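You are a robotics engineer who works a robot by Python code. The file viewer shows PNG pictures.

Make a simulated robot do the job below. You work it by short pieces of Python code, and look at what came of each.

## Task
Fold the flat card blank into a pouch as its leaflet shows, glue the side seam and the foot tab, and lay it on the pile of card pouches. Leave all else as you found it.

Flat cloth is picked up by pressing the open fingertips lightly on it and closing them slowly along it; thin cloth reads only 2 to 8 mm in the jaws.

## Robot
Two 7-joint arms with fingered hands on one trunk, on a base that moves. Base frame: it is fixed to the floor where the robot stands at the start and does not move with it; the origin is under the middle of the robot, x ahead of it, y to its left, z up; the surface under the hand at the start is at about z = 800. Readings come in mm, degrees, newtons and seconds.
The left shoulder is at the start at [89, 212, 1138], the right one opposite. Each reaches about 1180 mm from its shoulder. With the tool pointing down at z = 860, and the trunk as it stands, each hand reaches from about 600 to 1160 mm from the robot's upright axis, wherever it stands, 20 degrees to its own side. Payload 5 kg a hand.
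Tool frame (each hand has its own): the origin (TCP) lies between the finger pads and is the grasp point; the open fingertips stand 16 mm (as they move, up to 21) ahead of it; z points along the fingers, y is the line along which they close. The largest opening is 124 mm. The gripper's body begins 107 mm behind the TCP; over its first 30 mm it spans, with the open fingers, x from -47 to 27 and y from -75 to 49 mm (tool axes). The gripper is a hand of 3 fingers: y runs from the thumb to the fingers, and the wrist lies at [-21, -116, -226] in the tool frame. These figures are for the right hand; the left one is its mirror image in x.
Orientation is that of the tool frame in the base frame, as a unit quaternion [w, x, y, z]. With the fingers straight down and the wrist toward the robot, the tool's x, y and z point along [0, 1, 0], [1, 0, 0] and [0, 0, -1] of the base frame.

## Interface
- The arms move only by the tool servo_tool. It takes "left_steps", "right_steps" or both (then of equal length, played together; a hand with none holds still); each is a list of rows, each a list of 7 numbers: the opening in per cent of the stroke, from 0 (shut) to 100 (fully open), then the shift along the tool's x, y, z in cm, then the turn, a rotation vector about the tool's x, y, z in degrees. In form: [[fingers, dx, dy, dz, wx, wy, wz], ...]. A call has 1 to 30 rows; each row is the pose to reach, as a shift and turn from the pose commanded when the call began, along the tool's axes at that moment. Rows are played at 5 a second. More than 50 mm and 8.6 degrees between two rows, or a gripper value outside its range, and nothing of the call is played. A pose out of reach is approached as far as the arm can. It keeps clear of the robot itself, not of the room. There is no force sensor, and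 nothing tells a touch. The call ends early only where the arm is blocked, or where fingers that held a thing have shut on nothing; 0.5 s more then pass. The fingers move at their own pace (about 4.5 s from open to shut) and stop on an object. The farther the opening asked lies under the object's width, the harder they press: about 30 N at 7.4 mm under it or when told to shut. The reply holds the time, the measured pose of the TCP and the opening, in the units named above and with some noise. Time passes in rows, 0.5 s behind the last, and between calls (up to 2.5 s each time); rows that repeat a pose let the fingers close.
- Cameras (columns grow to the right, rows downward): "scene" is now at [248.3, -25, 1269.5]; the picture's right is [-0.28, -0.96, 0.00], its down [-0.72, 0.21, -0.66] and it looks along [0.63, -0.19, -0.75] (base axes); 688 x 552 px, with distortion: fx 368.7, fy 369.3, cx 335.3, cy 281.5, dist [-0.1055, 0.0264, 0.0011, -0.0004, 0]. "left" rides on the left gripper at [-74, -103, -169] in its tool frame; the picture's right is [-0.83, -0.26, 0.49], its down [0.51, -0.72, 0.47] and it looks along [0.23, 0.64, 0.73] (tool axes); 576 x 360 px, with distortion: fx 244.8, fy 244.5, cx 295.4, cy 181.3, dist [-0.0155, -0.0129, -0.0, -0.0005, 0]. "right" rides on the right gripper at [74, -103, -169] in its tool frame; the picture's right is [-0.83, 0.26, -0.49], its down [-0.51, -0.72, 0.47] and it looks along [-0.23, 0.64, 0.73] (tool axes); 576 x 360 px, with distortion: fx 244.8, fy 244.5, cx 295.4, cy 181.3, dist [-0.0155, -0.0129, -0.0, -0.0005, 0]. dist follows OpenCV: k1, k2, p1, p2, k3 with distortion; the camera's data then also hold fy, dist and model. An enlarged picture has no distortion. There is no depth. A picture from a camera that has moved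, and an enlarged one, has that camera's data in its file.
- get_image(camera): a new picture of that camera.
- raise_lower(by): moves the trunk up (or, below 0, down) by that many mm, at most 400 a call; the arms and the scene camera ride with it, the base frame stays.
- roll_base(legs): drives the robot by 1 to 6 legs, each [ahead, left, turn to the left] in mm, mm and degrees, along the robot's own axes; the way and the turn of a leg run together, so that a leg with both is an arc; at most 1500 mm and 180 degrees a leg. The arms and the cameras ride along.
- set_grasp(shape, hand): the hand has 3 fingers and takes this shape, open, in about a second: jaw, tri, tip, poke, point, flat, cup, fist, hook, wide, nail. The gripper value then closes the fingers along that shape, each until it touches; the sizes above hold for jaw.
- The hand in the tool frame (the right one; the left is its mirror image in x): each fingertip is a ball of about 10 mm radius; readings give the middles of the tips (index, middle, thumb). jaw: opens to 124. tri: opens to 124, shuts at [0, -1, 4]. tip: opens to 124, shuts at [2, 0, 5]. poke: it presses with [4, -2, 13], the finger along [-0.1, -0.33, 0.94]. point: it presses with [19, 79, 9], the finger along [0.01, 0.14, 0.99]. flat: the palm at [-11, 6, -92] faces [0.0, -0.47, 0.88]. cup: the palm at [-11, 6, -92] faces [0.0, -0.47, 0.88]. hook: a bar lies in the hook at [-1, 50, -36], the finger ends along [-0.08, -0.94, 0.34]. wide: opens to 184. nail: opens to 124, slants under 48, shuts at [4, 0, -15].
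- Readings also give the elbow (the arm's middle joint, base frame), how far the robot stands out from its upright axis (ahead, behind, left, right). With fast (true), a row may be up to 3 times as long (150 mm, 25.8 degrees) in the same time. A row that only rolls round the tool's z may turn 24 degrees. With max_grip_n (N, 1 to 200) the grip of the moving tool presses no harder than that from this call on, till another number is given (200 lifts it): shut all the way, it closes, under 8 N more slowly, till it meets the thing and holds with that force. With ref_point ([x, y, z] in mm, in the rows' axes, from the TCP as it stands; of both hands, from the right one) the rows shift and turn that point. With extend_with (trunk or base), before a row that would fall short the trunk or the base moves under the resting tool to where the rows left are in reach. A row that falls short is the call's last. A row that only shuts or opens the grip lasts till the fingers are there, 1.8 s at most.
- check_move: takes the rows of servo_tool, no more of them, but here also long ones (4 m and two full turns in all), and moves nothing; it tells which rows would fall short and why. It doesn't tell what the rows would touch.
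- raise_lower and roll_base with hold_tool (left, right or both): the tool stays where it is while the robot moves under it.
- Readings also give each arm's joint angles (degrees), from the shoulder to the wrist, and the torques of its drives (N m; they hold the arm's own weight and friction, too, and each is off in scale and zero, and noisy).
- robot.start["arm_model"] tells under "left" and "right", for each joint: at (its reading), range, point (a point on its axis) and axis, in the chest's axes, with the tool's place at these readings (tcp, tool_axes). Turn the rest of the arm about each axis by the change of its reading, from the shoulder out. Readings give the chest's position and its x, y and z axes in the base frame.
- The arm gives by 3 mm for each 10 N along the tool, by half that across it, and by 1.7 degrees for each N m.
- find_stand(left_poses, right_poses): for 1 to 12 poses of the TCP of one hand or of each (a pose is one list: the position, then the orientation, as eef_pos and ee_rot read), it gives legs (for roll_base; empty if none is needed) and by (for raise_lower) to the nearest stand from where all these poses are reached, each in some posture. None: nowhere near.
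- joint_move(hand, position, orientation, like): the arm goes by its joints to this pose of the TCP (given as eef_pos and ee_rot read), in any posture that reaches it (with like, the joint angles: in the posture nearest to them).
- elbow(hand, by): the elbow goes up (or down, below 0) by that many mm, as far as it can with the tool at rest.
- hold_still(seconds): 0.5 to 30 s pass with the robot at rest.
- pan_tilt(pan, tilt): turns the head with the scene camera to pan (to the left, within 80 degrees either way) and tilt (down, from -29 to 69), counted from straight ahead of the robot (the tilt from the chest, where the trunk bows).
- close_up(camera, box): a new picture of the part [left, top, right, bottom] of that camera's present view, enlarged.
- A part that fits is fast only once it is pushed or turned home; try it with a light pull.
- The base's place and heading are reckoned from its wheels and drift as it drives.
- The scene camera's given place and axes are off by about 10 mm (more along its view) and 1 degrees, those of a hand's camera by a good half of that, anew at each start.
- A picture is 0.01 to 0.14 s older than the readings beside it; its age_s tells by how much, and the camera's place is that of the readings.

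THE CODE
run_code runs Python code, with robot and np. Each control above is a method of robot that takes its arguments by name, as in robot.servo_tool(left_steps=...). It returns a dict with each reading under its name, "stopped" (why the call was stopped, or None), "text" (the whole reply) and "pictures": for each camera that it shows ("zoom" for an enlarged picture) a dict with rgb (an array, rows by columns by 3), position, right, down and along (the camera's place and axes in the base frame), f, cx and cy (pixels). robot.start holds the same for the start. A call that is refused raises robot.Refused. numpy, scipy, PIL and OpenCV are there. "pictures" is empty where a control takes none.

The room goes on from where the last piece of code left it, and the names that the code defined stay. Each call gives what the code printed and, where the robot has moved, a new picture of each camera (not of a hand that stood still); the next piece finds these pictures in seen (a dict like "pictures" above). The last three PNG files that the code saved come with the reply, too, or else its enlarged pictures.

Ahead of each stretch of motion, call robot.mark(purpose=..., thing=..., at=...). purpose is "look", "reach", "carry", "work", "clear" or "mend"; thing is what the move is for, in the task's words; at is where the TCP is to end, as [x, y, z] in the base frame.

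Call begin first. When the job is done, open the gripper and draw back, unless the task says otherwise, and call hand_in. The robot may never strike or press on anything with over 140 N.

Request:
begin()

```text
The code runs in /workdir/runs/start0.
clock: 0.0
left_eef_pos: [726.9, 259.2, 944.8]
left_ee_rot: [0.0, 0.707, 0.707, 0.0]
left_finger_gap: 123.6
left_shape: jaw
left_fingertips: [[-8.8, 70.9, 4.3], [16.1, 71.4, 5.0], [0.3, -71.5, 2.2]]
left_joint angles: [77.1, 43.0, -24.1, 119.5, 42.8, -102.1, 37.5]
left_joint torques: [28.96, 10.43, 13.23, 6.31, -0.67, 1.22, 0.36]
left_elbow: [360.2, 528.2, 898.0]
right_eef_pos: [682.6, -274.6, 990.1]
right_ee_rot: [0.0, 0.707, 0.707, 0.0]
right_finger_gap: 123.7
right_shape: jaw
right_fingertips: [[9.0, 70.7, 3.9], [-15.8, 71.7, 5.0], [-0.5, -71.8, 1.4]]
right_joint angles: [0.8, 125.5, 30.8, 124.9, 73.5, -48.9, 70.4]
right_joint torques: [31.57, 26.28, 14.45, -3.62, -1.09, 0.52, 0.33]
right_elbow: [275.0, -590.6, 1368.0]
trunk travel left (down, up): [-329.0, 234.0]
robot x, y, heading: [-3.1, 2.3, -0.0]
stands out: [822.0, 289.0, 623.0, 687.0]
chest position: [71.9, 0.3, 1149.0]
chest axes: [[0.8332, 0.0, -0.553], [0.0, 1.0, 0.0], [0.553, 0.0, 0.8332]]
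head pan, tilt: [-16.5, 48.9]
at 0 s; pictures: scene, right, left
```

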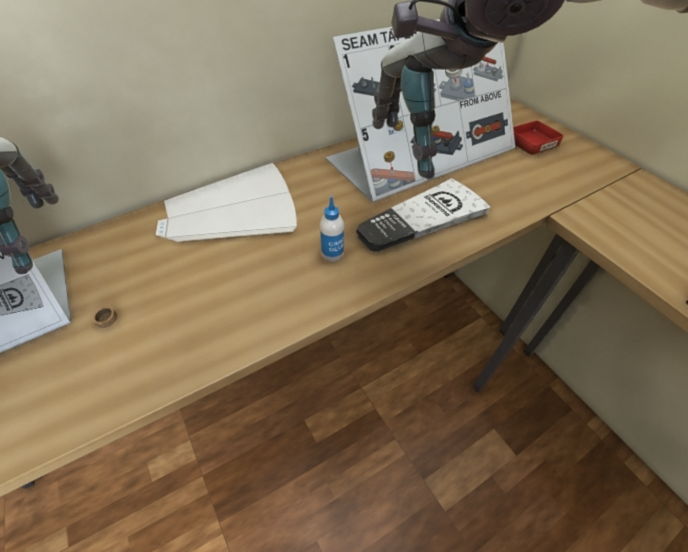

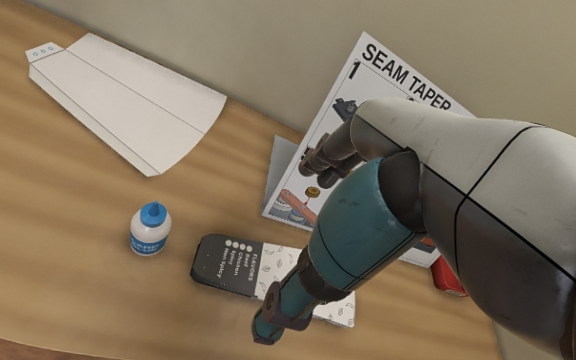

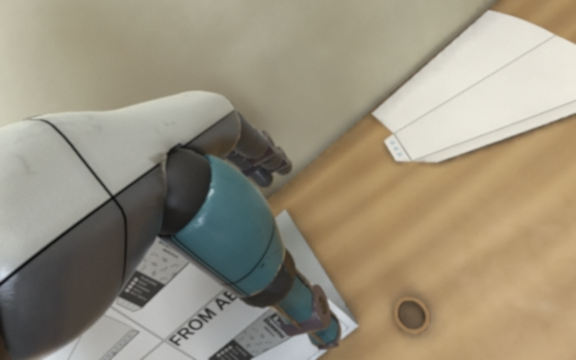

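```python
from PIL import Image
import json
print(robot.start.keys())
print(json.dumps(robot.start['arm_model'],default=str))
r=robot.close_up(camera='scene',box=[140,140,320,270]); Image.fromarray(r['pictures']['zoom']['rgb']).save('a.png'); print(r['text'])
r=robot.close_up(camera='scene',box=[300,160,500,280]); Image.fromarray(r['pictures']['zoom']['rgb']).save('b.png')
r=robot.close_up(camera='right',box=[10,20,250,190]); Image.fromarray(r['pictures']['zoom']['rgb']).save('c.png')
print({k:(v if k!='rgb' else v.shape) for k,v in r['pictures']['zoom'].items()})
```

```text
dict_keys(['stopped', 'text', 'clock', 'left_eef_pos', 'left_ee_rot', 'left_finger_gap', 'left_shape', 'left_fingertips', 'left_joint angles', 'left_joint torques', 'left_elbow', 'right_eef_pos', 'right_ee_rot', 'right_finger_gap', 'right_shape', 'right_fingertips', 'right_joint angles', 'right_joint torques', 'right_elbow', 'trunk travel left (down, up)', 'robot x, y, heading', 'stands out', 'chest position', 'chest axes', 'head pan, tilt', 'pictures', 'arm_model'])
{"left": {"at": [77.15, 42.96, -24.06, 119.54, 42.85, -102.09, 37.53], "range": [[-66.0, 170.0], [-23.0, 147.0], [-147.0, 147.0], [2.0, 144.0], [-164.0, 164.0], [-115.0, 115.0], [-172.0, 172.0]], "point": [[20.0, 127.9, 0.0], [20.0, 211.7, 0.0], [122.4, 309.5, -23.4], [378.3, 527.1, -48.1], [417.6, 458.9, 74.6], [435.8, 280.0, 315.2], [487.6, 280.0, 296.9]], "axis": [[0.0, -1.0, 0.0], [0.2224, 0.0, 0.9749], [-0.7134, -0.6815, 0.1628], [0.516, -0.6682, -0.5359], [-0.0606, 0.5956, -0.801], [-0.2027, -0.7931, -0.5744], [-0.943, 0.0, 0.3327]], "slides": [false, false, false, false, false, false, false], "tcp": [656.9, 258.7, 191.3], "tool_axes": [[0.0, 1.0, -0.0001], [0.8333, 0.0001, 0.5529], [0.5529, 0.0, -0.8333]]}, "right": {"at": [0.78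, 125.53, 30.85, 124.87, 73.53, -48.88, 70.39], "range": [[-66.0, 170.0], [-23.0, 147.0], [-147.0, 147.0], [2.0, 144.0], [-164.0, 164.0], [-115.0, 115.0], [-172.0, 172.0]], "point": [[20.0, -128.0, 0.0], [20.0, -211.7, 0.0], [18.9, -328.5, 83.4], [46.8, -590.3, 293.4], [163.6, -507.9, 322.1], [375.1, -294.8, 328.0], [426.9, -294.8, 309.8]], "axis": [[0.0, -1.0, 0.0], [-0.9999, 0.0, -0.0137], [-0.0079, -0.8138, 0.5811], [-0.5222, 0.499, 0.6916], [0.7042, 0.7097, 0.0197], [0.3133, -0.3355, 0.8884], [0.9431, 0.0, -0.3325]], "slides": [false, false, false, false, false, false, false], "tcp": [596.3, -273.4, 204.2], "tool_axes": [[-0.0001, 1.0, -0.0001], [0.8331, 0.0002, 0.5531], [0.5531, -0.0001, -0.8331]]}}
3.64 times; it has an f, cx and cy of its own
{'position': array([ 578. , -199.7, 1157.4]), 'right': array([ 0.2618, -0.8295,  0.4934]), 'down': array([-0.7215, -0.5077, -0.4708]), 'along': array([ 0.641 , -0.2328, -0.7315]), 'f': 468.0, 'cx': 632.2, 'cy': 340.7, 'age_s': 0.022, 'rgb': (358, 576, 3)}
at 0 s; pictures: a.png, b.png, c.png
```

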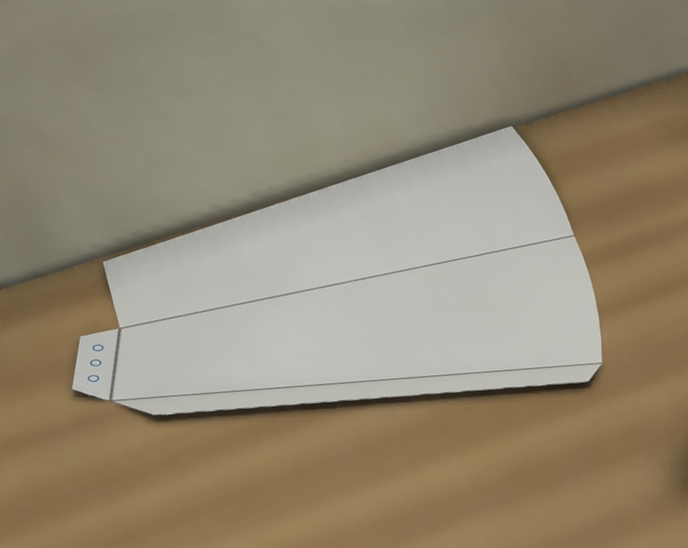

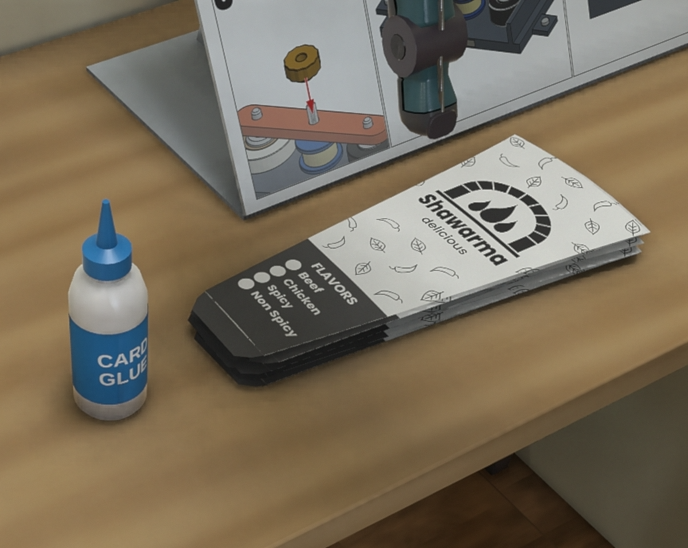

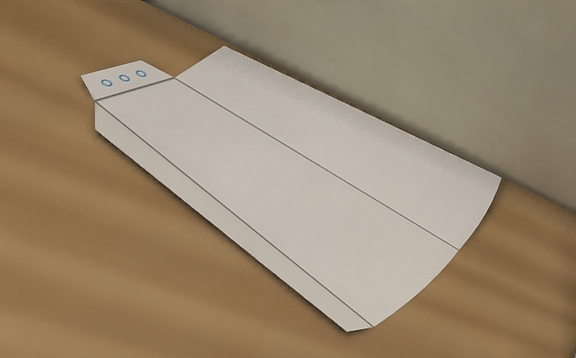

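```python
S0=robot.get_image(camera='scene')['pictures']['scene']
Z0=robot.close_up(camera='scene',box=[140,140,320,270])['pictures']['zoom']
Z1=robot.close_up(camera='scene',box=[300,160,500,280])['pictures']['zoom']
ZR0=robot.close_up(camera='right',box=[10,20,250,190])['pictures']['zoom']
robot.mark(purpose='look',thing='leaflet',at=[727,259,945])
r=robot.pan_tilt(pan=22,tilt=45)
print(r['text'])
```

```text
clock: 1.4
left_eef_pos: [726.9, 259.2, 944.9]
left_ee_rot: [0.0, 0.707, 0.707, 0.0]
left_finger_gap: 123.6
left_shape: jaw
left_fingertips: [[-8.8, 70.9, 4.3], [16.1, 71.4, 5.0], [0.3, -71.5, 2.2]]
left_joint angles: [77.1, 43.0, -24.1, 119.5, 42.8, -102.1, 37.5]
left_joint torques: [29.92, 10.44, 13.19, 6.4, -0.73, 1.27, 0.32]
left_elbow: [360.2, 528.2, 898.0]
right_eef_pos: [682.6, -274.7, 990.1]
right_ee_rot: [0.0, 0.707, 0.707, 0.0]
right_finger_gap: 123.7
right_shape: jaw
right_fingertips: [[9.0, 70.7, 3.9], [-15.8, 71.7, 5.0], [-0.5, -71.8, 1.4]]
right_joint angles: [0.8, 125.5, 30.8, 124.9, 73.5, -48.9, 70.4]
right_joint torques: [31.34, 26.87, 14.19, -3.86, -1.05, 0.5, 0.29]
right_elbow: [275.0, -590.6, 1368.0]
trunk travel left (down, up): [-329.0, 234.0]
robot x, y, heading: [-3.1, 2.3, -0.0]
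stands out: [822.0, 289.0, 623.0, 687.0]
chest position: [71.9, 0.3, 1149.0]
chest axes: [[0.8332, 0.0, -0.553], [0.0, 1.0, 0.0], [0.553, 0.0, 0.8332]]
head pan, tilt: [21.9, 44.9]
at 1 s; pictures: scene, 006_zoom.png, 007_zoom.png, 008_zoom.png
```

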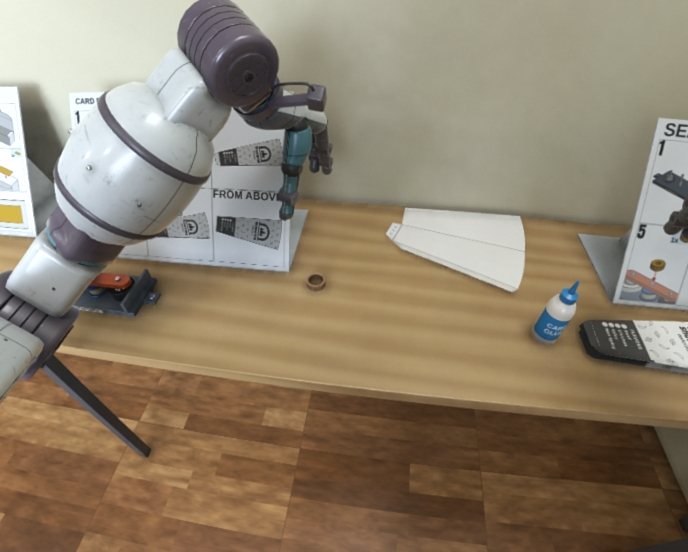

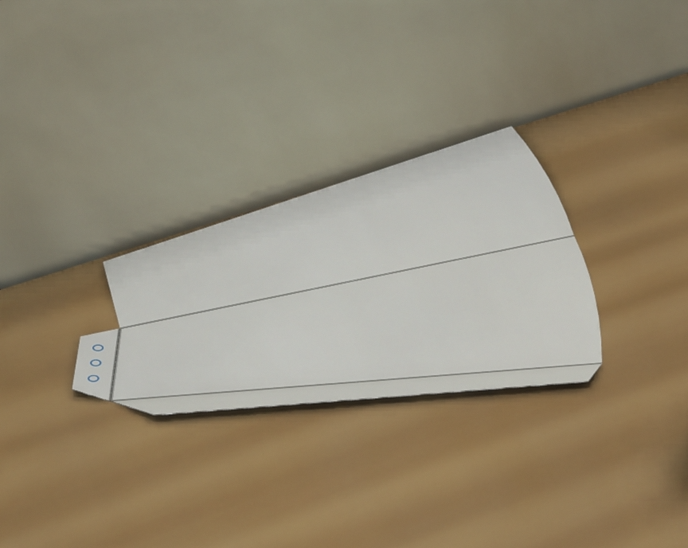

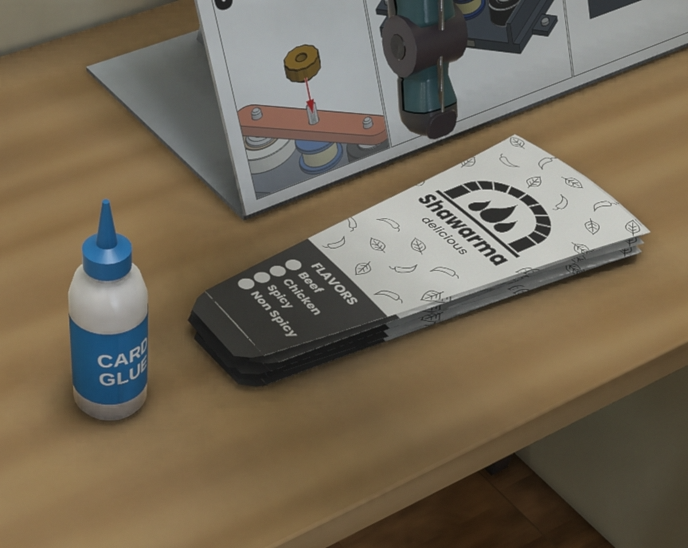

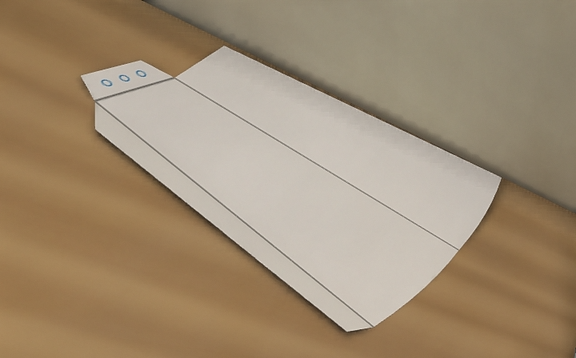

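```python
import cv2
from scipy.spatial.transform import Rotation as Rot, Slerp
np.set_printoptions(precision=1,suppress=True,linewidth=150)
def ray(p,u,v):
    if 'dist' in p and p['dist'] is not None:
        K=np.array([[p['f'],0,p['cx']],[0,p.get('fy',p['f']),p['cy']],[0,0,1]],float)
        x,y=cv2.undistortPoints(np.array([[[u,v]]],float),K,np.array(p['dist'],float))[0,0]
    else:
        x,y=(u-p['cx'])/p['f'],(v-p['cy'])/p['f']
    d=np.array(p['along'])+x*np.array(p['right'])+y*np.array(p['down'])
    return np.array(p['position'],float),d/np.linalg.norm(d)
def onz(p,u,v,z=800):
    o,d=ray(p,u,v); return o+d*(z-o[2])/d[2]
def tri(*obs):
    A=np.zeros((3,3));b=np.zeros(3);rs=[]
    for p,u,v in obs:
        o,d=ray(p,u,v);M=np.eye(3)-np.outer(d,d);A+=M;b+=M@o;rs.append((o,M))
    X=np.linalg.solve(A,b)
    return X,[round(float(np.linalg.norm(M@(X-o))),1) for o,M in rs]
def proj(p,X):
    X=np.array(X,float)-p['position']
    x,y,z=X@p['right'],X@p['down'],X@p['along']
    x,y=x/z,y/z
    if 'dist' in p and p['dist'] is not None:
        k1,k2,p1,p2,k3=p['dist'];r2=x*x+y*y;s=1+k1*r2+k2*r2*r2+k3*r2**3
        x,y=x*s+2*p1*x*y+p2*(r2+2*x*x),y*s+p1*(r2+2*y*y)+2*p2*x*y
    return np.array([p['f']*x+p['cx'],p.get('fy',p['f'])*y+p['cy']])
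def zoom(cam,box,name=None):
    p=robot.close_up(camera=cam,box=[int(b) for b in box])['pictures']['zoom']
    if name: Image.fromarray(p['rgb']).save(name)
    return p
S1=robot.get_image(camera='scene')['pictures']['scene']
print({k:v for k,v in S1.items() if k!='rgb'})
za=zoom('scene',[130,110,330,280],'a.png')
ZL0=zoom('left',[340,0,576,180],'b.png')
zc=zoom('left',[40,190,330,360],'c.png')
for n,a,b in [('A',(120,328),(175,78)),('B',(112,401),(95,100)),('C',(574,236),(459,250)),('D',(601,363),(373,327)),('E',(104,262),(224,46)),('F',(512,127),(501,178)),('G',(157,415),(95,129)),('H',(589,381),(347,331)),('T1',(81,337),(141,61)),('T2',(72,389),(81,76))]:
    print(n,tri((Z0,*a),(ZR0,*b)),onz(Z0,*a),onz(ZR0,*b))
```

```text
{'position': array([ 249.4,   34.4, 1275.8]), 'right': array([ 0.4, -0.9,  0. ]), 'down': array([-0.7, -0.3, -0.7]), 'along': array([ 0.7,  0.3, -0.7]), 'f': 368.7, 'cx': 335.3, 'cy': 281.5, 'fy': 369.3, 'dist': array([-0.1,  0. ,  0. , -0. ,  0. ]), 'model': 'radial', 'age_s': 0.026}
A (array([879.3, 128.8, 806.9]), [8.7, 8.7]) [902.  137.3 800. ] [875.5 125.1 800. ]
B (array([819.9, 132.4, 808.9]), [7.2, 7.2]) [841.2 140.8 800. ] [818.9 132.2 800. ]
C (array([ 865.7, -120.5,  824.3]), [11.6, 11.6]) [ 914.7 -118.6  800. ] [ 875.1 -124.7  800. ]
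D (array([ 757.6, -110.8,  826.6]), [9.7, 9.7]) [ 798.5 -109.   800. ] [ 764.5 -112.6  800. ]
E (array([938.3, 137.1, 808.9]), [9.0, 9.0]) [967.  146.6 800. ] [936.1 135.  800. ]
F (array([ 980.6, -106.6,  824.3]), [13.3, 13.3]) [1043.  -104.5  800. ] [ 992.2 -110.5  800. ]
G (array([795.6, 108.7, 814.5]), [7.4, 7.4]) [823.5 118.5 800. ] [797.7 112.9 800. ]
H (array([ 743.6, -101.1,  829.3]), [8.9, 8.9]) [786.1 -99.8 800. ] [ 751.5 -100.7  800. ]
T1 (array([872.7, 147.4, 810.6]), [8.3, 8.3]) [900.1 157.6 800. ] [872.4 147.8 800. ]
T2 (array([830.5, 150.5, 811.7]), [7.8, 7.8]) [856.9 161.  800. ] [831.  152.6 800. ]
at 1 s; pictures: a.png, b.png, c.png
```

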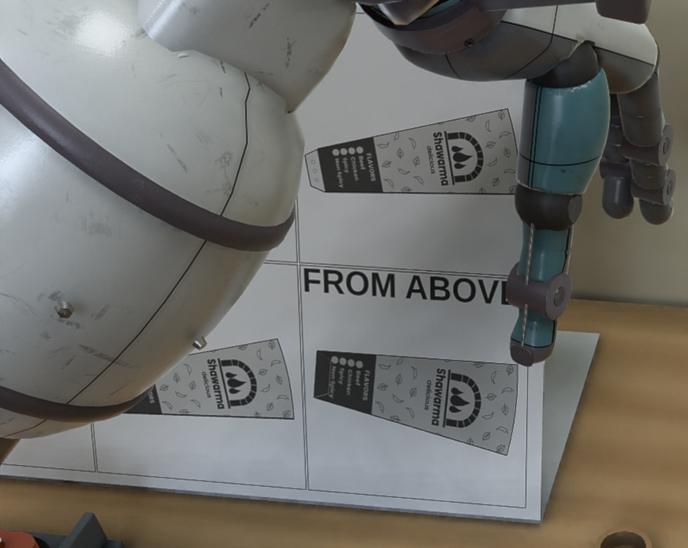

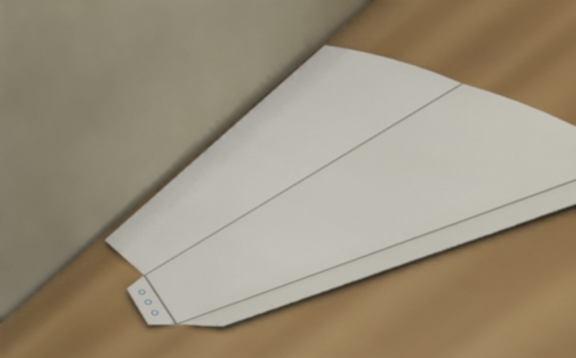

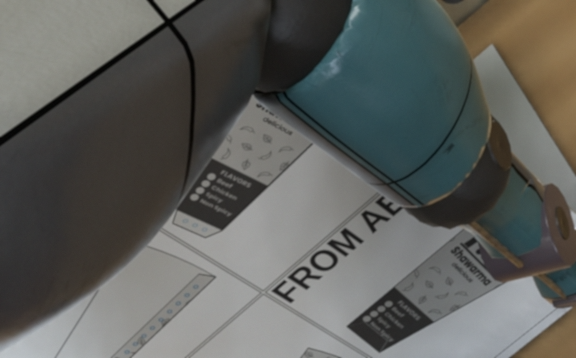

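```python
from scipy.optimize import least_squares
AM=robot.start['arm_model']
ST=dict(r)
def q2R(q): return Rot.from_quat([q[1],q[2],q[3],q[0]]).as_matrix()
def R2q(R):
    x,y,z,w=Rot.from_matrix(R).as_quat(); return [float(w),float(x),float(y),float(z)]
def fk(hand,q,st=None):
    st=st or ST
    m=AM[hand];R=np.eye(3);t=np.zeros(3);pts=[]
    for i in range(7):
        p=np.array(m['point'][i]);a=np.array(m['axis'][i]);a=a/np.linalg.norm(a)
        pts.append(R@p+t)
        Ri=Rot.from_rotvec(a*np.radians(q[i]-m['at'][i])).as_matrix()
        t=t+R@(p-Ri@p);R=R@Ri
    C=np.array(st['chest axes']).T;c=np.array(st['chest position'])
    return C@(R@np.array(m['tcp'])+t)+c, C@R@np.array(m['tool_axes']).T, np.array([C@p+c for p in pts])
def ik(hand,p,R,q0,st=None,w=0.02):
    lo,hi=np.array(AM[hand]['range']).T
    q0=np.clip(np.array(q0,float),lo+1.1,hi-1.1)
    def f(q):
        P,RR,_=fk(hand,q,st)
        return np.r_[P-p,np.degrees(Rot.from_matrix(RR@R.T).as_rotvec())*5,w*(q-q0)]
    s=least_squares(f,q0,bounds=(lo+1,hi-1))
    return s.x,np.linalg.norm(s.fun[:6])
for h in ['left','right']:
    P,R,pts=fk(h,ST[h+'_joint angles']);print(h,P,pts)
Rd=q2R([0,0.7071,0.7071,0])
rng=np.random.default_rng(0)
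lo,hi=np.array(AM['left']['range']).T
sols=[]
for i in range(40):
    q,e=ik('left',np.array([727,259,945.]),Rd,rng.uniform(lo,hi),w=0.003)
    if e<1: sols.append((fk('left',q)[2][3],q))
for e,q in sorted(sols,key=lambda s:s[0][2]): print(e,q)
```

```text
left [725.  259.6 944.2] [[  88.6  128.2 1137.9]
 [  88.6  212.  1137.9]
 [ 160.8  309.9 1061.8]
 [ 360.1  527.6  899.6]
 [ 460.9  459.4  979.9]
 [ 609.6  280.5 1169.9]
 [ 642.6  280.6 1125.9]]
right [ 681.4 -273.4  989.1] [[  88.6 -127.7 1137.9]
 [  88.6 -211.4 1137.9]
 [ 133.7 -328.2 1208. ]
 [ 273.  -590.2 1367.5]
 [ 386.1 -507.8 1326.7]
 [ 565.6 -294.7 1214.6]
 [ 598.7 -294.8 1170.8]]
[383.2 402.3 810.7] [  70.9   24.    -7.3  119.2   26.2 -114.    19.2]
[383.2 402.3 810.7] [  70.9   24.    -7.3  119.2   26.2 -114.    19.2]
[380.2 421.6 819.8] [  71.4   26.7   -9.3  119.2   28.8 -112.7   22. ]
[366.2 501.9 875.2] [  75.1   38.7  -19.7  119.3 -140.5  105.1 -146.3]
[355.2 556.5 937. ] [ 81.3  48.2 -31.1 119.2  46.9 -97.4  42.1]
[ 345.6  595.8 1008.4] [  91.9   56.3  -46.5  119.3 -127.1   88.9 -130.8]
[ 340.5  612.1 1056.5] [101.7  60.2 -59.1 119.3  56.2 -83.2  53.3]
[ 337.5  619.3 1090.1] [109.8  62.1 -69.1 119.3  58.1 -79.3  55.8]
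[ 337.2  619.9 1093.8] [110.8  62.3 -70.3 119.3  58.4 -78.9  56.1]
[ 335.9  622.1 1109.9] [-65.  117.1 104.5 119.2  59.2 -77.   57.3]
[ 334.9  623.4 1123.4] [-61.3 116.7 100.1 119.2  59.9 -75.4  58.2]
[ 334.7  623.7 1126.2] [119.5  63.3 -80.9 119.3  60.1 -75.1  58.4]
[ 331.6  624.1 1174.2] [ 133.1   63.5  -97.1  119.3 -117.6   69.4 -118.3]
[ 330.9  623.  1188.4] [ 137.    63.2 -101.8  119.3 -117.    67.6 -117.3]
[ 328.5  612.5 1248.3] [ -27.8  119.6   59.6  119.3 -114.6   60.2 -113.3]
[ 327.6  594.3 1301.9] [-17.  124.   45.7 119.2  67.3 -53.2  70.3]
[ 328.1  560.9 1364. ] [ -7.8 130.9  32.4 119.2  69.1 -44.3  75. ]
[ 333.9  471.6 1458.3] [  1.  146.   15.3 119.2  69.5 -27.8  85.6]
[ 333.9  471.6 1458.3] [  1.  146.   15.3 119.2  69.5 -27.8  85.6]
[ 333.9  471.6 1458.3] [  1.  146.   15.3 119.2  69.5 -27.8  85.6]
[ 333.9  471.6 1458.3] [  1.  146.   15.3 119.2  69.5 -27.8  85.6]
[ 333.9  471.6 1458.3] [  1.  146.   15.3 119.2  69.5 -27.8  85.6]
[ 333.9  471.6 1458.3] [   1.   146.    15.3  119.3 -110.5   27.7  -94.4]
at 1 s; pictures: none, as the robot has not moved
```

```python
for n,uv in [('front1',(100,352)),('front2',(340,387)),('front3',(660,419)),('back1',(330,201)),('back2',(600,221)),('leafBR',(290,270)),('leafback',(308,210)),('leafB',(130,258)),('ring',(316,285)),('bottle',(545,337)),('pile',(585,340))]:
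    print(n,onz(S1,*uv,805))
def occl(p,yaw,q0,name):
    R=Rot.from_euler('z',yaw,degrees=True).as_matrix()@Rd
    q,e=ik('left',np.array(p,float),R,q0)
    P,R,pts=fk('left',q);print(q,e,pts[3])
    im=S1['rgb'].copy()
    for a,b,rad in [(pts[3],pts[4],50),(pts[4],pts[5],55),(pts[5],P,40)]:
        for t in np.linspace(0,1,6):
            X=a+(b-a)*t;u=proj(S1,X);d=(X-S1['position'])@S1['along']
            if d>50 and np.abs(u).max()<3000: cv2.circle(im,(int(u[0]),int(u[1])),int(rad*368/d),(255,0,0),1)
    return im
ims=[occl([820,110,930],-40,ST['left_joint angles'],''),occl([820,110,930],-40,[150,60,-120,110,65,-60,65],'')]
Image.fromarray(np.hstack(ims)).save('a.png')
Z2=zoom('scene',[370,180,540,310],'b.png')
Z3=zoom('scene',[500,265,615,357],'c.png')
```

```text
front1 [403.6 496.1 805. ]
front2 [494.2 125.6 805. ]
front3 [ 605.1 -313.8  805. ]
back1 [928.8 320.9 805. ]
back2 [1101.2 -285.   805. ]
leafBR [684.  300.4 805. ]
leafback [876.1 352.8 805. ]
leafB [596.2 616.4 805. ]
ring [666.2 239.2 805. ]
bottle [ 696.5 -152.6  805. ]
pile [ 714.6 -217.4  805. ]
[ 86.8  27.8 -31.5  98.3  54.9 -90.4   1.1] 0.005719203421099408 [452.7 418.5 903.6]
[ 137.8   44.3 -107.5   98.3   89.1  -45.2   16.4] 0.013239369599360305 [ 446.1  521.9 1217.3]
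at 1 s; pictures: a.png, b.png, c.png
```

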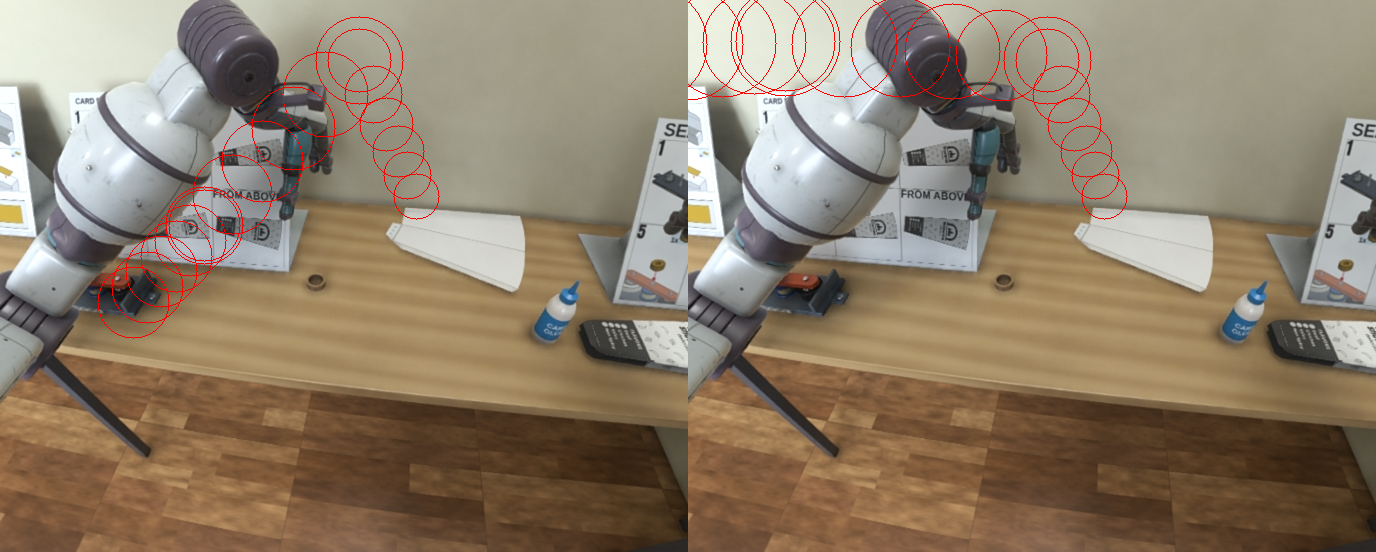

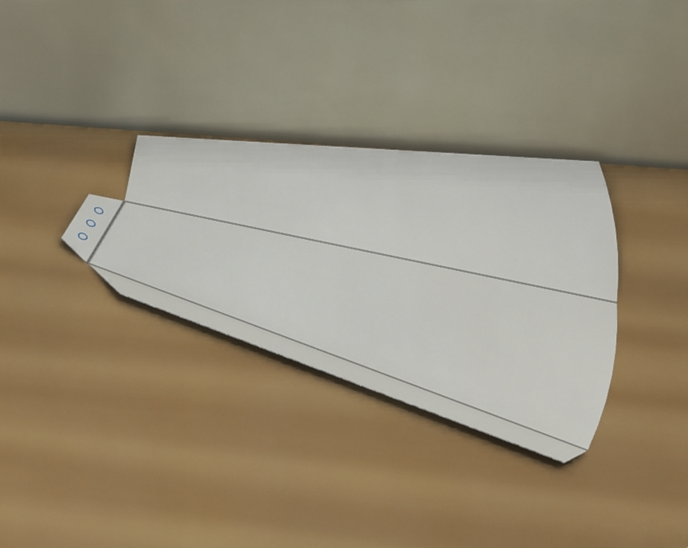

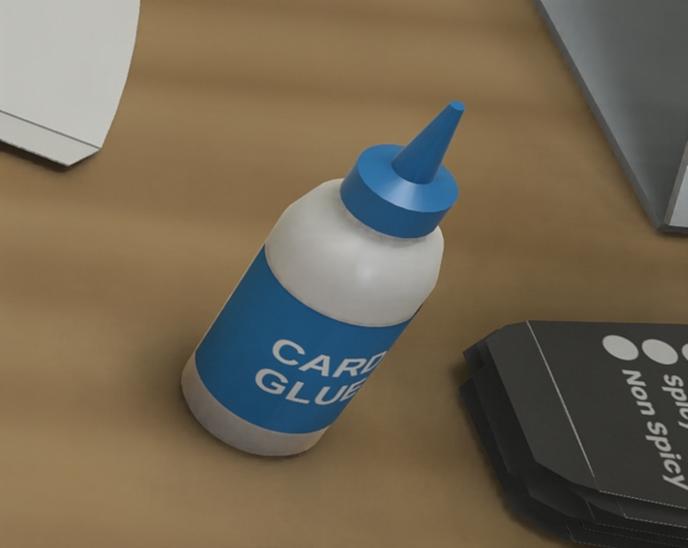

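```python
CMD={h:[np.array(ST[h+'_eef_pos'],float),Rd.copy(),100.0] for h in ['left','right']}
def Rz(a): return Rot.from_euler('z',a,degrees=True).as_matrix()
def Rax(ax,a): 
    ax=np.array(ax,float);return Rot.from_rotvec(ax/np.linalg.norm(ax)*np.radians(a)).as_matrix()
def upd(r,hands=('left','right'),v=True):
    global ST
    ST=dict(r)
    if v:
        print('t',r['clock'],'stopped',r['stopped'])
        for h in hands:
            dR=np.degrees(Rot.from_matrix(q2R(r[h+'_ee_rot'])@CMD[h][1].T).as_rotvec())
            print(h,r[h+'_eef_pos'],'err',np.array(r[h+'_eef_pos'])-CMD[h][0],dR,'gap',r[h+'_finger_gap'],'q',r[h+'_joint angles'],'elb',r[h+'_elbow'])
            print('   tips',r[h+'_fingertips'],'tau',r[h+'_joint torques'])
def sync(h):
    CMD[h][0]=np.array(ST[h+'_eef_pos'],float);CMD[h][1]=q2R(ST[h+'_ee_rot'])
def tips(h,st=None):
    st=st or ST
    return np.array(st[h+'_fingertips'])@q2R(st[h+'_ee_rot']).T+np.array(st[h+'_eef_pos'])
def seg(a,b,n=None,v=30,w=7,ease=True):
    p0,R0,g0=a;p1,R1,g1=b;p0=np.array(p0,float);p1=np.array(p1,float)
    rv=Rot.from_matrix(R1@R0.T).as_rotvec()
    if n is None:
        n=int(np.ceil(max(np.linalg.norm(p1-p0)/v,np.degrees(np.linalg.norm(rv))/w,1)*(1.25 if ease else 1)))
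    out=[]
    for i in range(1,n+1):
        t=i/n
        if ease: t=0.5*t+0.5*(3*t*t-2*t**3)
        out.append([p0+(p1-p0)*t,Rot.from_rotvec(rv*t).as_matrix()@R0,g0+(g1-g0)*t])
    return out
def rows(h,path):
    p0,R0,_=CMD[h];o=[]
    for p,R,g in path:
        o.append([float(np.clip(g,0,100))]+list(map(float,R0.T@(np.array(p)-p0)/10))+list(map(float,np.degrees(Rot.from_matrix(R0.T@R).as_rotvec()))))
    return o
def play(left=None,right=None,v=True,**kw):
    P={h:list(p) for h,p in [('left',left),('right',right)] if p}
    n=max(len(p) for p in P.values())
    for h in P: P[h]+= [P[h][-1]]*(n-len(P[h]))
    k=int(np.ceil(n/30));m=int(np.ceil(n/k))
    for i in range(0,n,m):
        r=robot.servo_tool(**{h+'_steps':rows(h,P[h][i:i+m]) for h in P},**kw)
        for h in P:
            p,R,g=P[h][i:i+m][-1];CMD[h]=[np.array(p,float),R.copy(),g]
        if r['stopped']:
            upd(r,P.keys());print(r['text']);return r
    upd(r,P.keys(),v);return r
def check(left=None,right=None):
    P={h:list(p) for h,p in [('left',left),('right',right)] if p}
    print(robot.check_move(**{h+'_steps':rows(h,P[h]) for h in P})['text'])
ST1=dict(ST)
ZT1=zoom('scene',[250,130,365,225])
robot.mark(purpose='look',thing='leaflet',at=[770,130,930])
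r=robot.elbow(hand='left',by=330);upd(r,['left'])
r=play(left=seg(CMD['left'],[[770,130,930],Rz(-20)@Rd,100]))
zoom('scene',[55,80,315,285],'a.png');
```

```text
t 4.9 stopped None
left [726.8, 258.8, 944.9] err [-0.1 -0.4  0. ] [0. 0. 0.] gap 123.6 q [145.8, 62.1, -112.3, 119.6, 64.4, -63.7, 64.9] elb [330.8, 618.3, 1222.4]
   tips [[-8.8, 70.9, 4.3], [16.1, 71.4, 5.0], [0.3, -71.5, 2.2]] tau [27.23, -7.99, 18.32, -2.37, -0.81, 0.65, 0.35]
t 6.7 stopped None
left [767.7, 129.1, 929.8] err [-2.3 -0.9 -0.2] [ 0.1 -0.1  0. ] gap 123.6 q [141.6, 48.3, -110.7, 111.5, 69.4, -53.2, 52.6] elb [419.1, 546.5, 1233.9]
   tips [[-8.8, 70.9, 4.3], [16.1, 71.4, 5.0], [0.3, -71.5, 2.2]] tau [33.68, -5.58, 18.38, -3.62, -0.62, 1.06, 0.33]
at 7 s; pictures: scene, left, a.png
```

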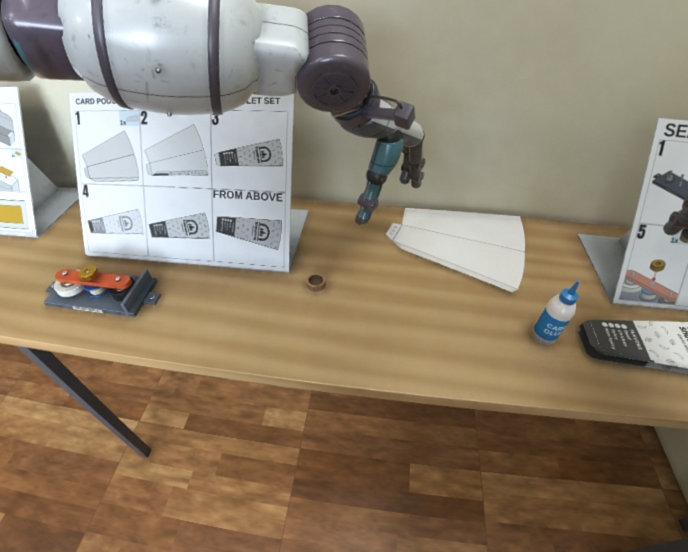

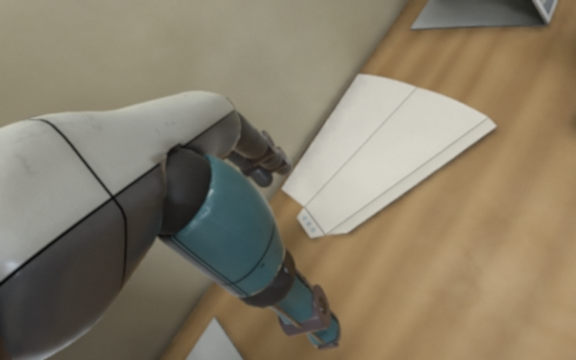

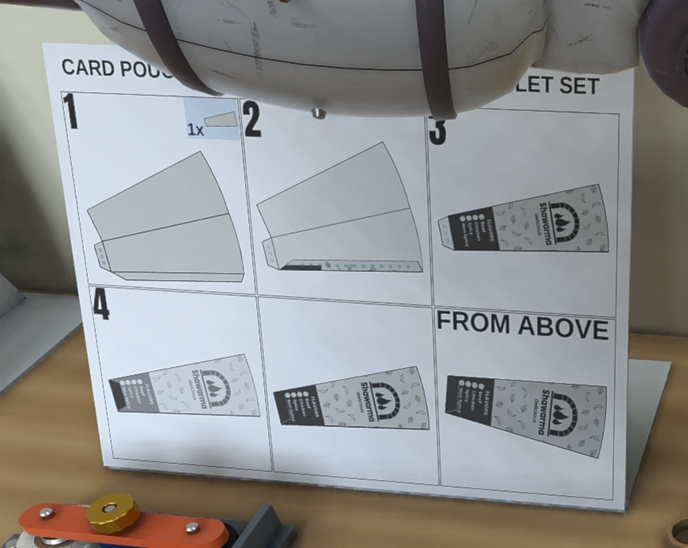

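```python
zoom('scene',[135,115,220,183],'a.png');
zoom('scene',[205,90,305,175],'b.png');
zoom('scene',[80,185,215,260],'c.png');
```

```text
at 7 s; pictures: a.png, b.png, c.png
```

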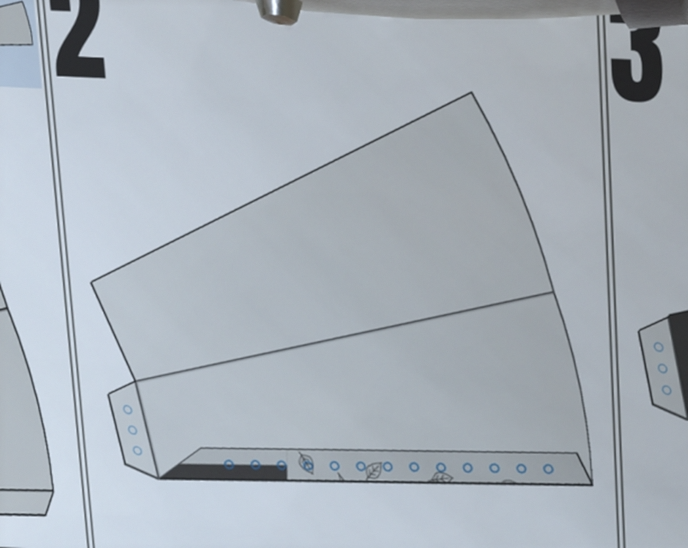

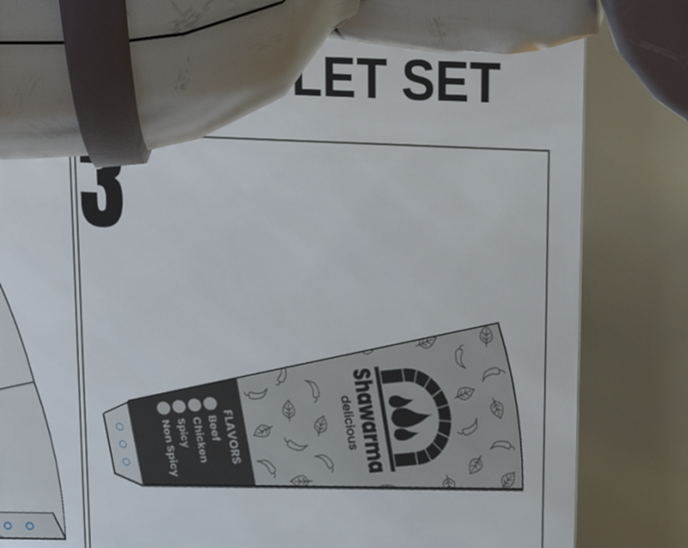

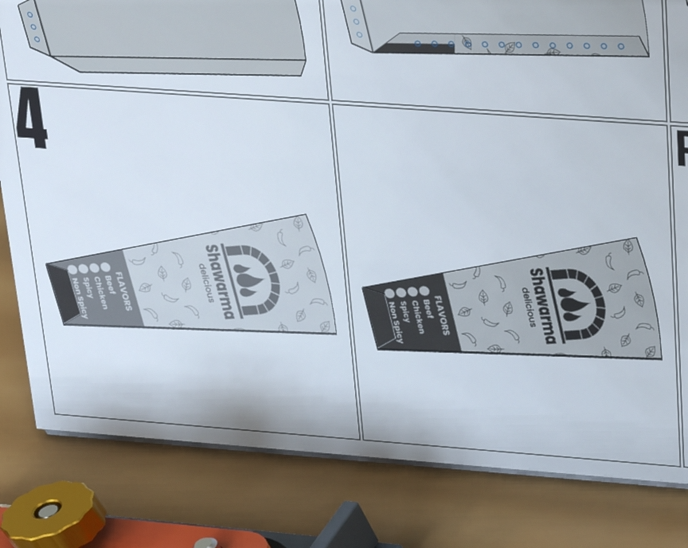

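```python
ST2=dict(ST)
ZL1=zoom('left',[250,60,540,245],'a.png');
ZL1a=zoom('left',[270,180,366,245],'b.png');
ZR1a=zoom('right',[110,115,215,185],'c.png');
```

```text
at 7 s; pictures: a.png, b.png, c.png
```

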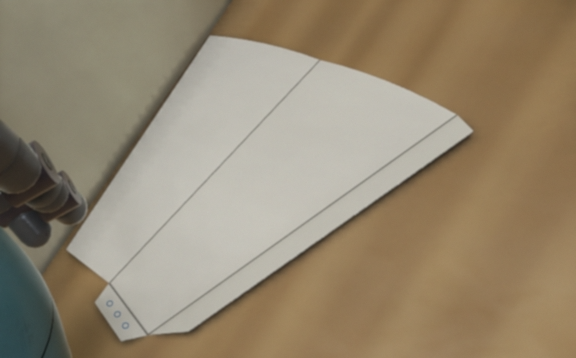

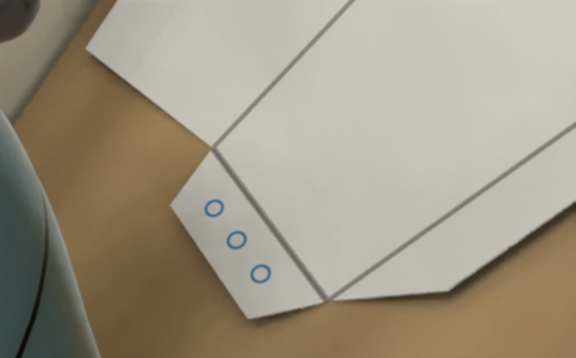

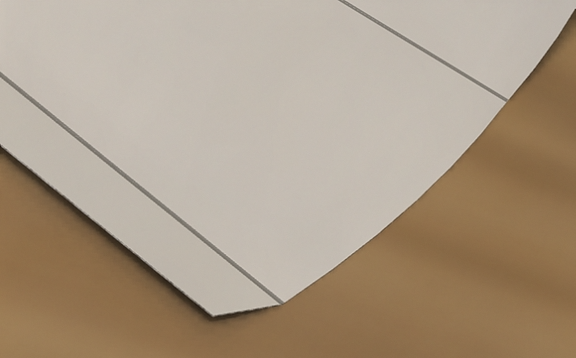

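```python
def cam(c): return robot.get_image(camera=c)['pictures'][c]
def zat(c,X,w=115,name=None,marks=None,rad=None):
    p=cam(c);H,W=p['rgb'].shape[:2];u=proj(p,X);h=w*H/W
    l=int(np.clip(u[0]-w/2,0,W-w));t=int(np.clip(u[1]-h/2,0,H-h))
    z=zoom(c,[l,t,l+w,t+h]);im=z['rgb'].copy()
    if marks is not None:
        for M in marks:
            u=proj(z,M);d=(np.array(M)-z['position'])@z['along']
            cv2.circle(im,(int(round(u[0])),int(round(u[1]))),2,(255,0,0),-1)
            if rad: cv2.circle(im,(int(round(u[0])),int(round(u[1]))),int(rad*z['f']/d),(255,0,0),1)
    z['im']=im
    if name: Image.fromarray(im).save(name)
    return z
tl,tr=tips('left'),tips('right')
ZF=[zat('left',tl[2],96,marks=tl,rad=10),zat('left',tl[0],96,marks=tl,rad=10),zat('right',tr[2],96,marks=tr,rad=10),zat('right',tr[0],96,marks=tr,rad=10)]
Image.fromarray(np.vstack([np.hstack([z['im'][:355] for z in ZF[:2]]),np.hstack([z['im'][:355] for z in ZF[2:]])])).save('a.png')
ZS=zat('scene',tl.mean(0),115,'b.png',tl,10)
ZRb=zoom('right',[100,190,220,265],'c.png')
```

```text
at 7 s; pictures: a.png, b.png, c.png
```

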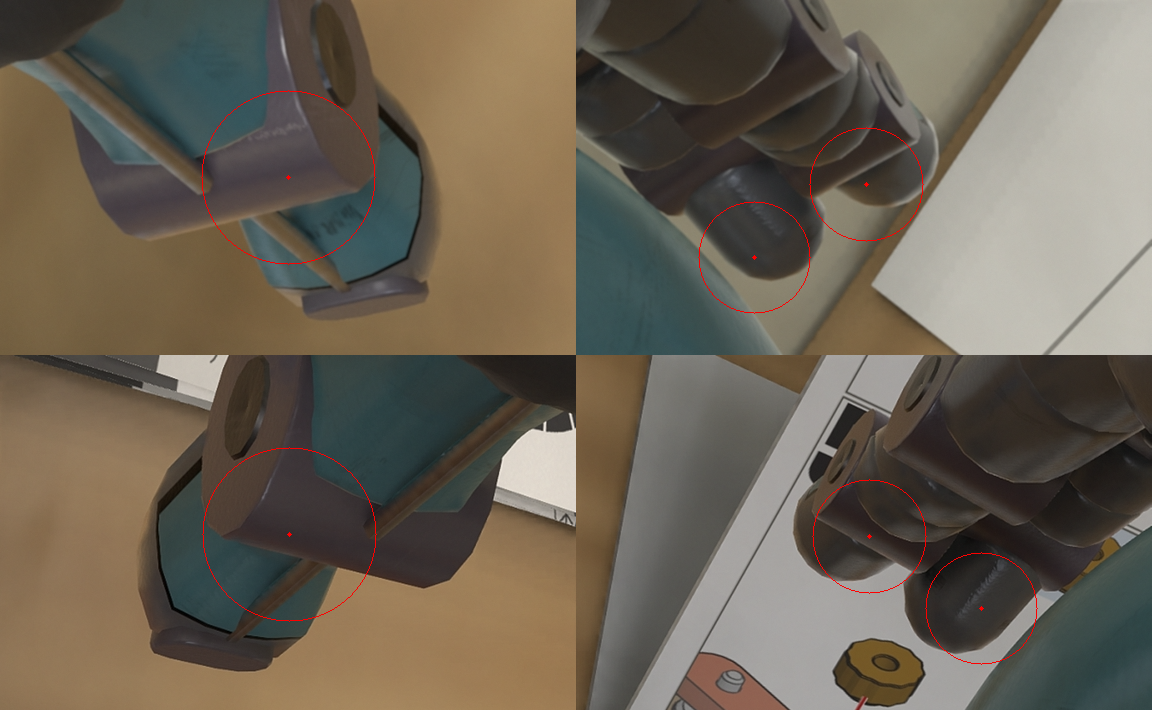

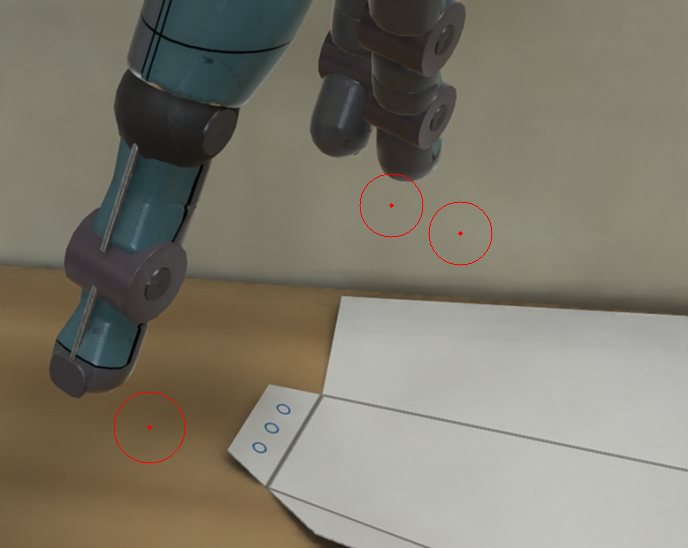

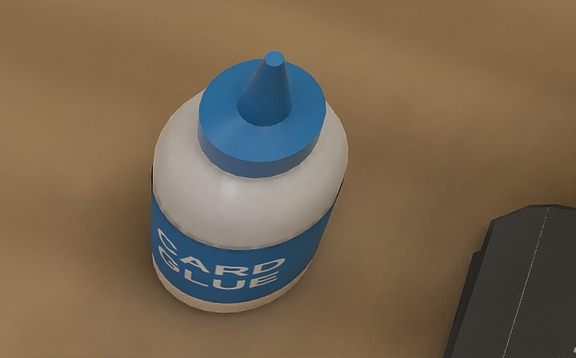

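```python
OBS=[]  # (cam, pic, name, u, v)
def add(c,p,**d):
    q={k:v for k,v in p.items() if k not in('rgb','im')}
    for n,(u,v) in d.items(): OBS.append((c,q,n,u,v))
add('scene',Z0,A=(120,328),B=(112,401),C=(574,236),D=(601,363),E=(104,262),F=(512,127),G=(157,415),H=(589,381),T1=(81,337),T2=(72,389))
add('scene',Z2,A=(125,201),B=(89,263),C=(617,302),D=(588,449),E=(138,136),F=(598,162),G=(120,293),H=(564,462),T1=(90,195),T2=(62,238))
add('scene',ZS,A=(323,395),B=(268,487),E=(342,297),G=(316,534),T1=(269,385),T2=(228,451))
add('right',ZR0,A=(175,78),B=(95,100),C=(459,250),D=(373,327),E=(224,46),F=(501,178),G=(95,129),H=(347,331),T1=(141,61),T2=(81,76))
add('left',ZL0,A=(144,275),B=(177,323),C=(462,84),E=(106,240),F=(325,45),G=(223,326),T1=(127,289),T2=(148,324))
add('left',ZL1,A=(109,284),B=(148,335),C=(320,60),D=(456,116),E=(67,250),F=(210,36),G=(189,332),H=(473,131),T1=(95,302),T2=(121,341))
add('left',ZL1a,A=(213,149),B=(328,300),E=(86,48),G=(448,291),T1=(170,205),T2=(249,319))
add('right',ZR1a,C=(508,100),D=(283,303),H=(214,316))
add('scene',Z1,N=(106,201));add('scene',Z3,N=(457,105));add('right',ZRb,N=(274,59))
HOBS=[] # hand features: cam,pic,hand,P,R,name,u,v  (features in right-hand tool frame)
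def addh(c,p,h,st,**d):
    q={k:v for k,v in p.items() if k not in('rgb','im')}
    for n,(u,v) in d.items(): HOBS.append((c,q,h,np.array(st[h+'_eef_pos']),q2R(st[h+'_ee_rot']),n,u,v))
addh('left',ZF[0],'left',ST2,tj=(333,55));addh('right',ZF[2],'right',ST2,tj=(245,54))
addh('left',ZF[1],'left',ST2,ij=(308,80),mt=(186,226),it=(309,155));addh('right',ZF[3],'right',ST2,ij=(259,108),mt=(382,245),it=(271,173))
addh('scene',ZS,'left',ST2,tj=(157,284),ij=(437,116),mt=(337,130),it=(405,152))
HP={'tj':([12,-75,-20],30),'ij':([20,75,-15],30),'mt':([-16,71.5,5],2.5),'it':([9,70.8,4.1],2.5)}
CAL={c:np.zeros(6) for c in ['scene','left','right']}
def corr(c,p,cal=None):
    x=(cal or CAL)[c];M=np.array([p['right'],p['down'],p['along']]).T
    q=dict(p);q['position']=np.array(p['position'])+M@x[:3]
    M=M@Rot.from_rotvec(np.radians(x[3:])).as_matrix();q['right'],q['down'],q['along']=M.T
    return q
def bundle(extra=None,verbose=True):
    names=sorted({o[2] for o in OBS});hn=sorted({o[5] for o in HOBS})
    X0=[tri(*[(corr(o[0],o[1]),o[3],o[4]) for o in OBS if o[2]==n])[0] for n in names]
    x0=np.r_[np.concatenate([CAL[c] for c in CAL]),np.ravel(X0),np.ravel([HP[n][0] for n in hn])]
    def un(x):
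        cal={c:x[6*i:6*i+6] for i,c in enumerate(CAL)}
        P=dict(zip(names,x[18:18+3*len(names)].reshape(-1,3)));H=dict(zip(hn,x[18+3*len(names):].reshape(-1,3)))
        return cal,P,H
    def f(x):
        cal,P,H=un(x);r=[];cache={}
        def one(c,p,X,u,v,s):
            if id(p) not in cache: cache[id(p)]=corr(c,p,cal)
            q=cache[id(p)];d=(X-q['position'])@q['along']
            return (proj(q,X)-[u,v])/np.hypot(s,0.3*q['f']/d)
        for c,p,n,u,v in OBS: r+=list(one(c,p,P[n],u,v,0.8))
        for c,p,h,T,R,n,u,v in HOBS: r+=list(one(c,p,T+R@(H[n]*([-1,1,1] if h=='left' else 1)),u,v,2.5))
        for c in cal: r+=list(cal[c]/(np.array([7,7,12,.7,.7,.7])*(1 if c=='scene' else .55)))
        for n in hn: r+=list((H[n]-HP[n][0])/HP[n][1])
        if extra: r+=list(extra(P))
        return np.array(r)
    s=least_squares(f,x0,loss='soft_l1',f_scale=2);cal,P,H=un(s.x);CAL.update(cal)
    if verbose:
        print('rms',np.sqrt(np.mean(s.fun**2)),'max',np.abs(s.fun).max())
        for c in cal: print(c,np.round(cal[c],2).tolist())
        for n in P: print(n,P[n])
        print(H)
    return P,H
PT,HF=bundle(lambda P:[(P[n][2]-P['A'][2])/0.3 for n in 'BCD'])
for a,b in ['AB','CD','AC','BD','AE','CF','EF','BG','DH','GH']: print(a,b,round(np.linalg.norm(PT[a]-PT[b]),1))
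```

```text
rms 0.5840946505358152 max 2.0162711092376995
scene [7.24, 7.3, 2.68, -1.06, 0.51, 1.41]
left [-3.89, 4.71, 5.07, -0.12, 0.33, 0.05]
right [2.71, 0.83, -1.7, -0.23, 0.2, -0.47]
A [868.8 116.6 803.1]
B [812.1 122.  803.3]
C [ 870.6 -129.7  803. ]
D [ 761.2 -118.2  803.1]
E [925.1 122.7 806.8]
F [ 979.1 -117.1  810.2]
G [789.3 100.4 807.3]
H [ 745.5 -107.8  807.3]
N [ 670.5 -160.   926. ]
T1 [862.9 134.9 807. ]
T2 [821.9 139.1 807.3]
{'ij': array([ 22. ,  59.3, -18.4]), 'it': array([ 9.5, 69.3,  3.4]), 'mt': array([-16.3,  72. ,   5.7]), 'tj': array([ 15.7, -69.3, -26. ])}
A B 57.0
C D 110.0
A C 246.2
B D 245.5
A E 56.7
C F 109.5
E F 245.8
B G 31.7
D H 19.2
G H 212.8
at 7 s; pictures: none, as the robot has not moved
```

```python
s1=corr('scene',S1);s0=corr('scene',S0)
for n,uv in [('front1',(100,351)),('front2',(340,384)),('front3',(660,416)),('back1',(330,201)),('back2',(600,221)),('leafBR',(290,270)),('leafback',(308,210)),('leafB',(130,258)),('ring',(316,285)),('leaf2FL',(613,303)),('leaf2BL',(579,235))]:
    print(n,onz(s1,*uv,802.5))
z2=corr('scene',Z2)
print('wall',onz(z2,0,121,802.5),onz(z2,687,170,802.5),onz(corr('left',ZL1),232,0,802.5),onz(corr('left',ZL0),0,320,802.5),onz(corr('right',ZR0),575,213,802.5),onz(corr('right',ZR0),146,0,802.5))
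ZE=zoom('scene',[380,340,600,450],'a.png')
ZRp=zoom('right',[180,215,370,335],'b.png')
ZP=zoom('scene',[573,300,688,392],'c.png')
```

```text
front1 [403.5 481.4 802.5]
front2 [485.5 113.5 802.5]
front3 [ 581.8 -319.6  802.5]
back1 [899.7 288.4 802.5]
back2 [1042.4 -294.9  802.5]
leafBR [668.1 276.9 802.5]
leafback [851.2 321.  802.5]
leafB [592.1 589.7 802.5]
ring [649.6 217.9 802.5]
leaf2FL [ 785.8 -283.6  802.5]
leaf2BL [ 969.6 -242.3  802.5]
wall [919.  201.1 802.5] [ 999.8 -164.6  802.5] [1002.1 -169.7  802.5] [914.2 243.8 802.5] [1007.8 -200.3  802.5] [924.6 186.2 802.5]
at 7 s; pictures: a.png, b.png, c.png
```

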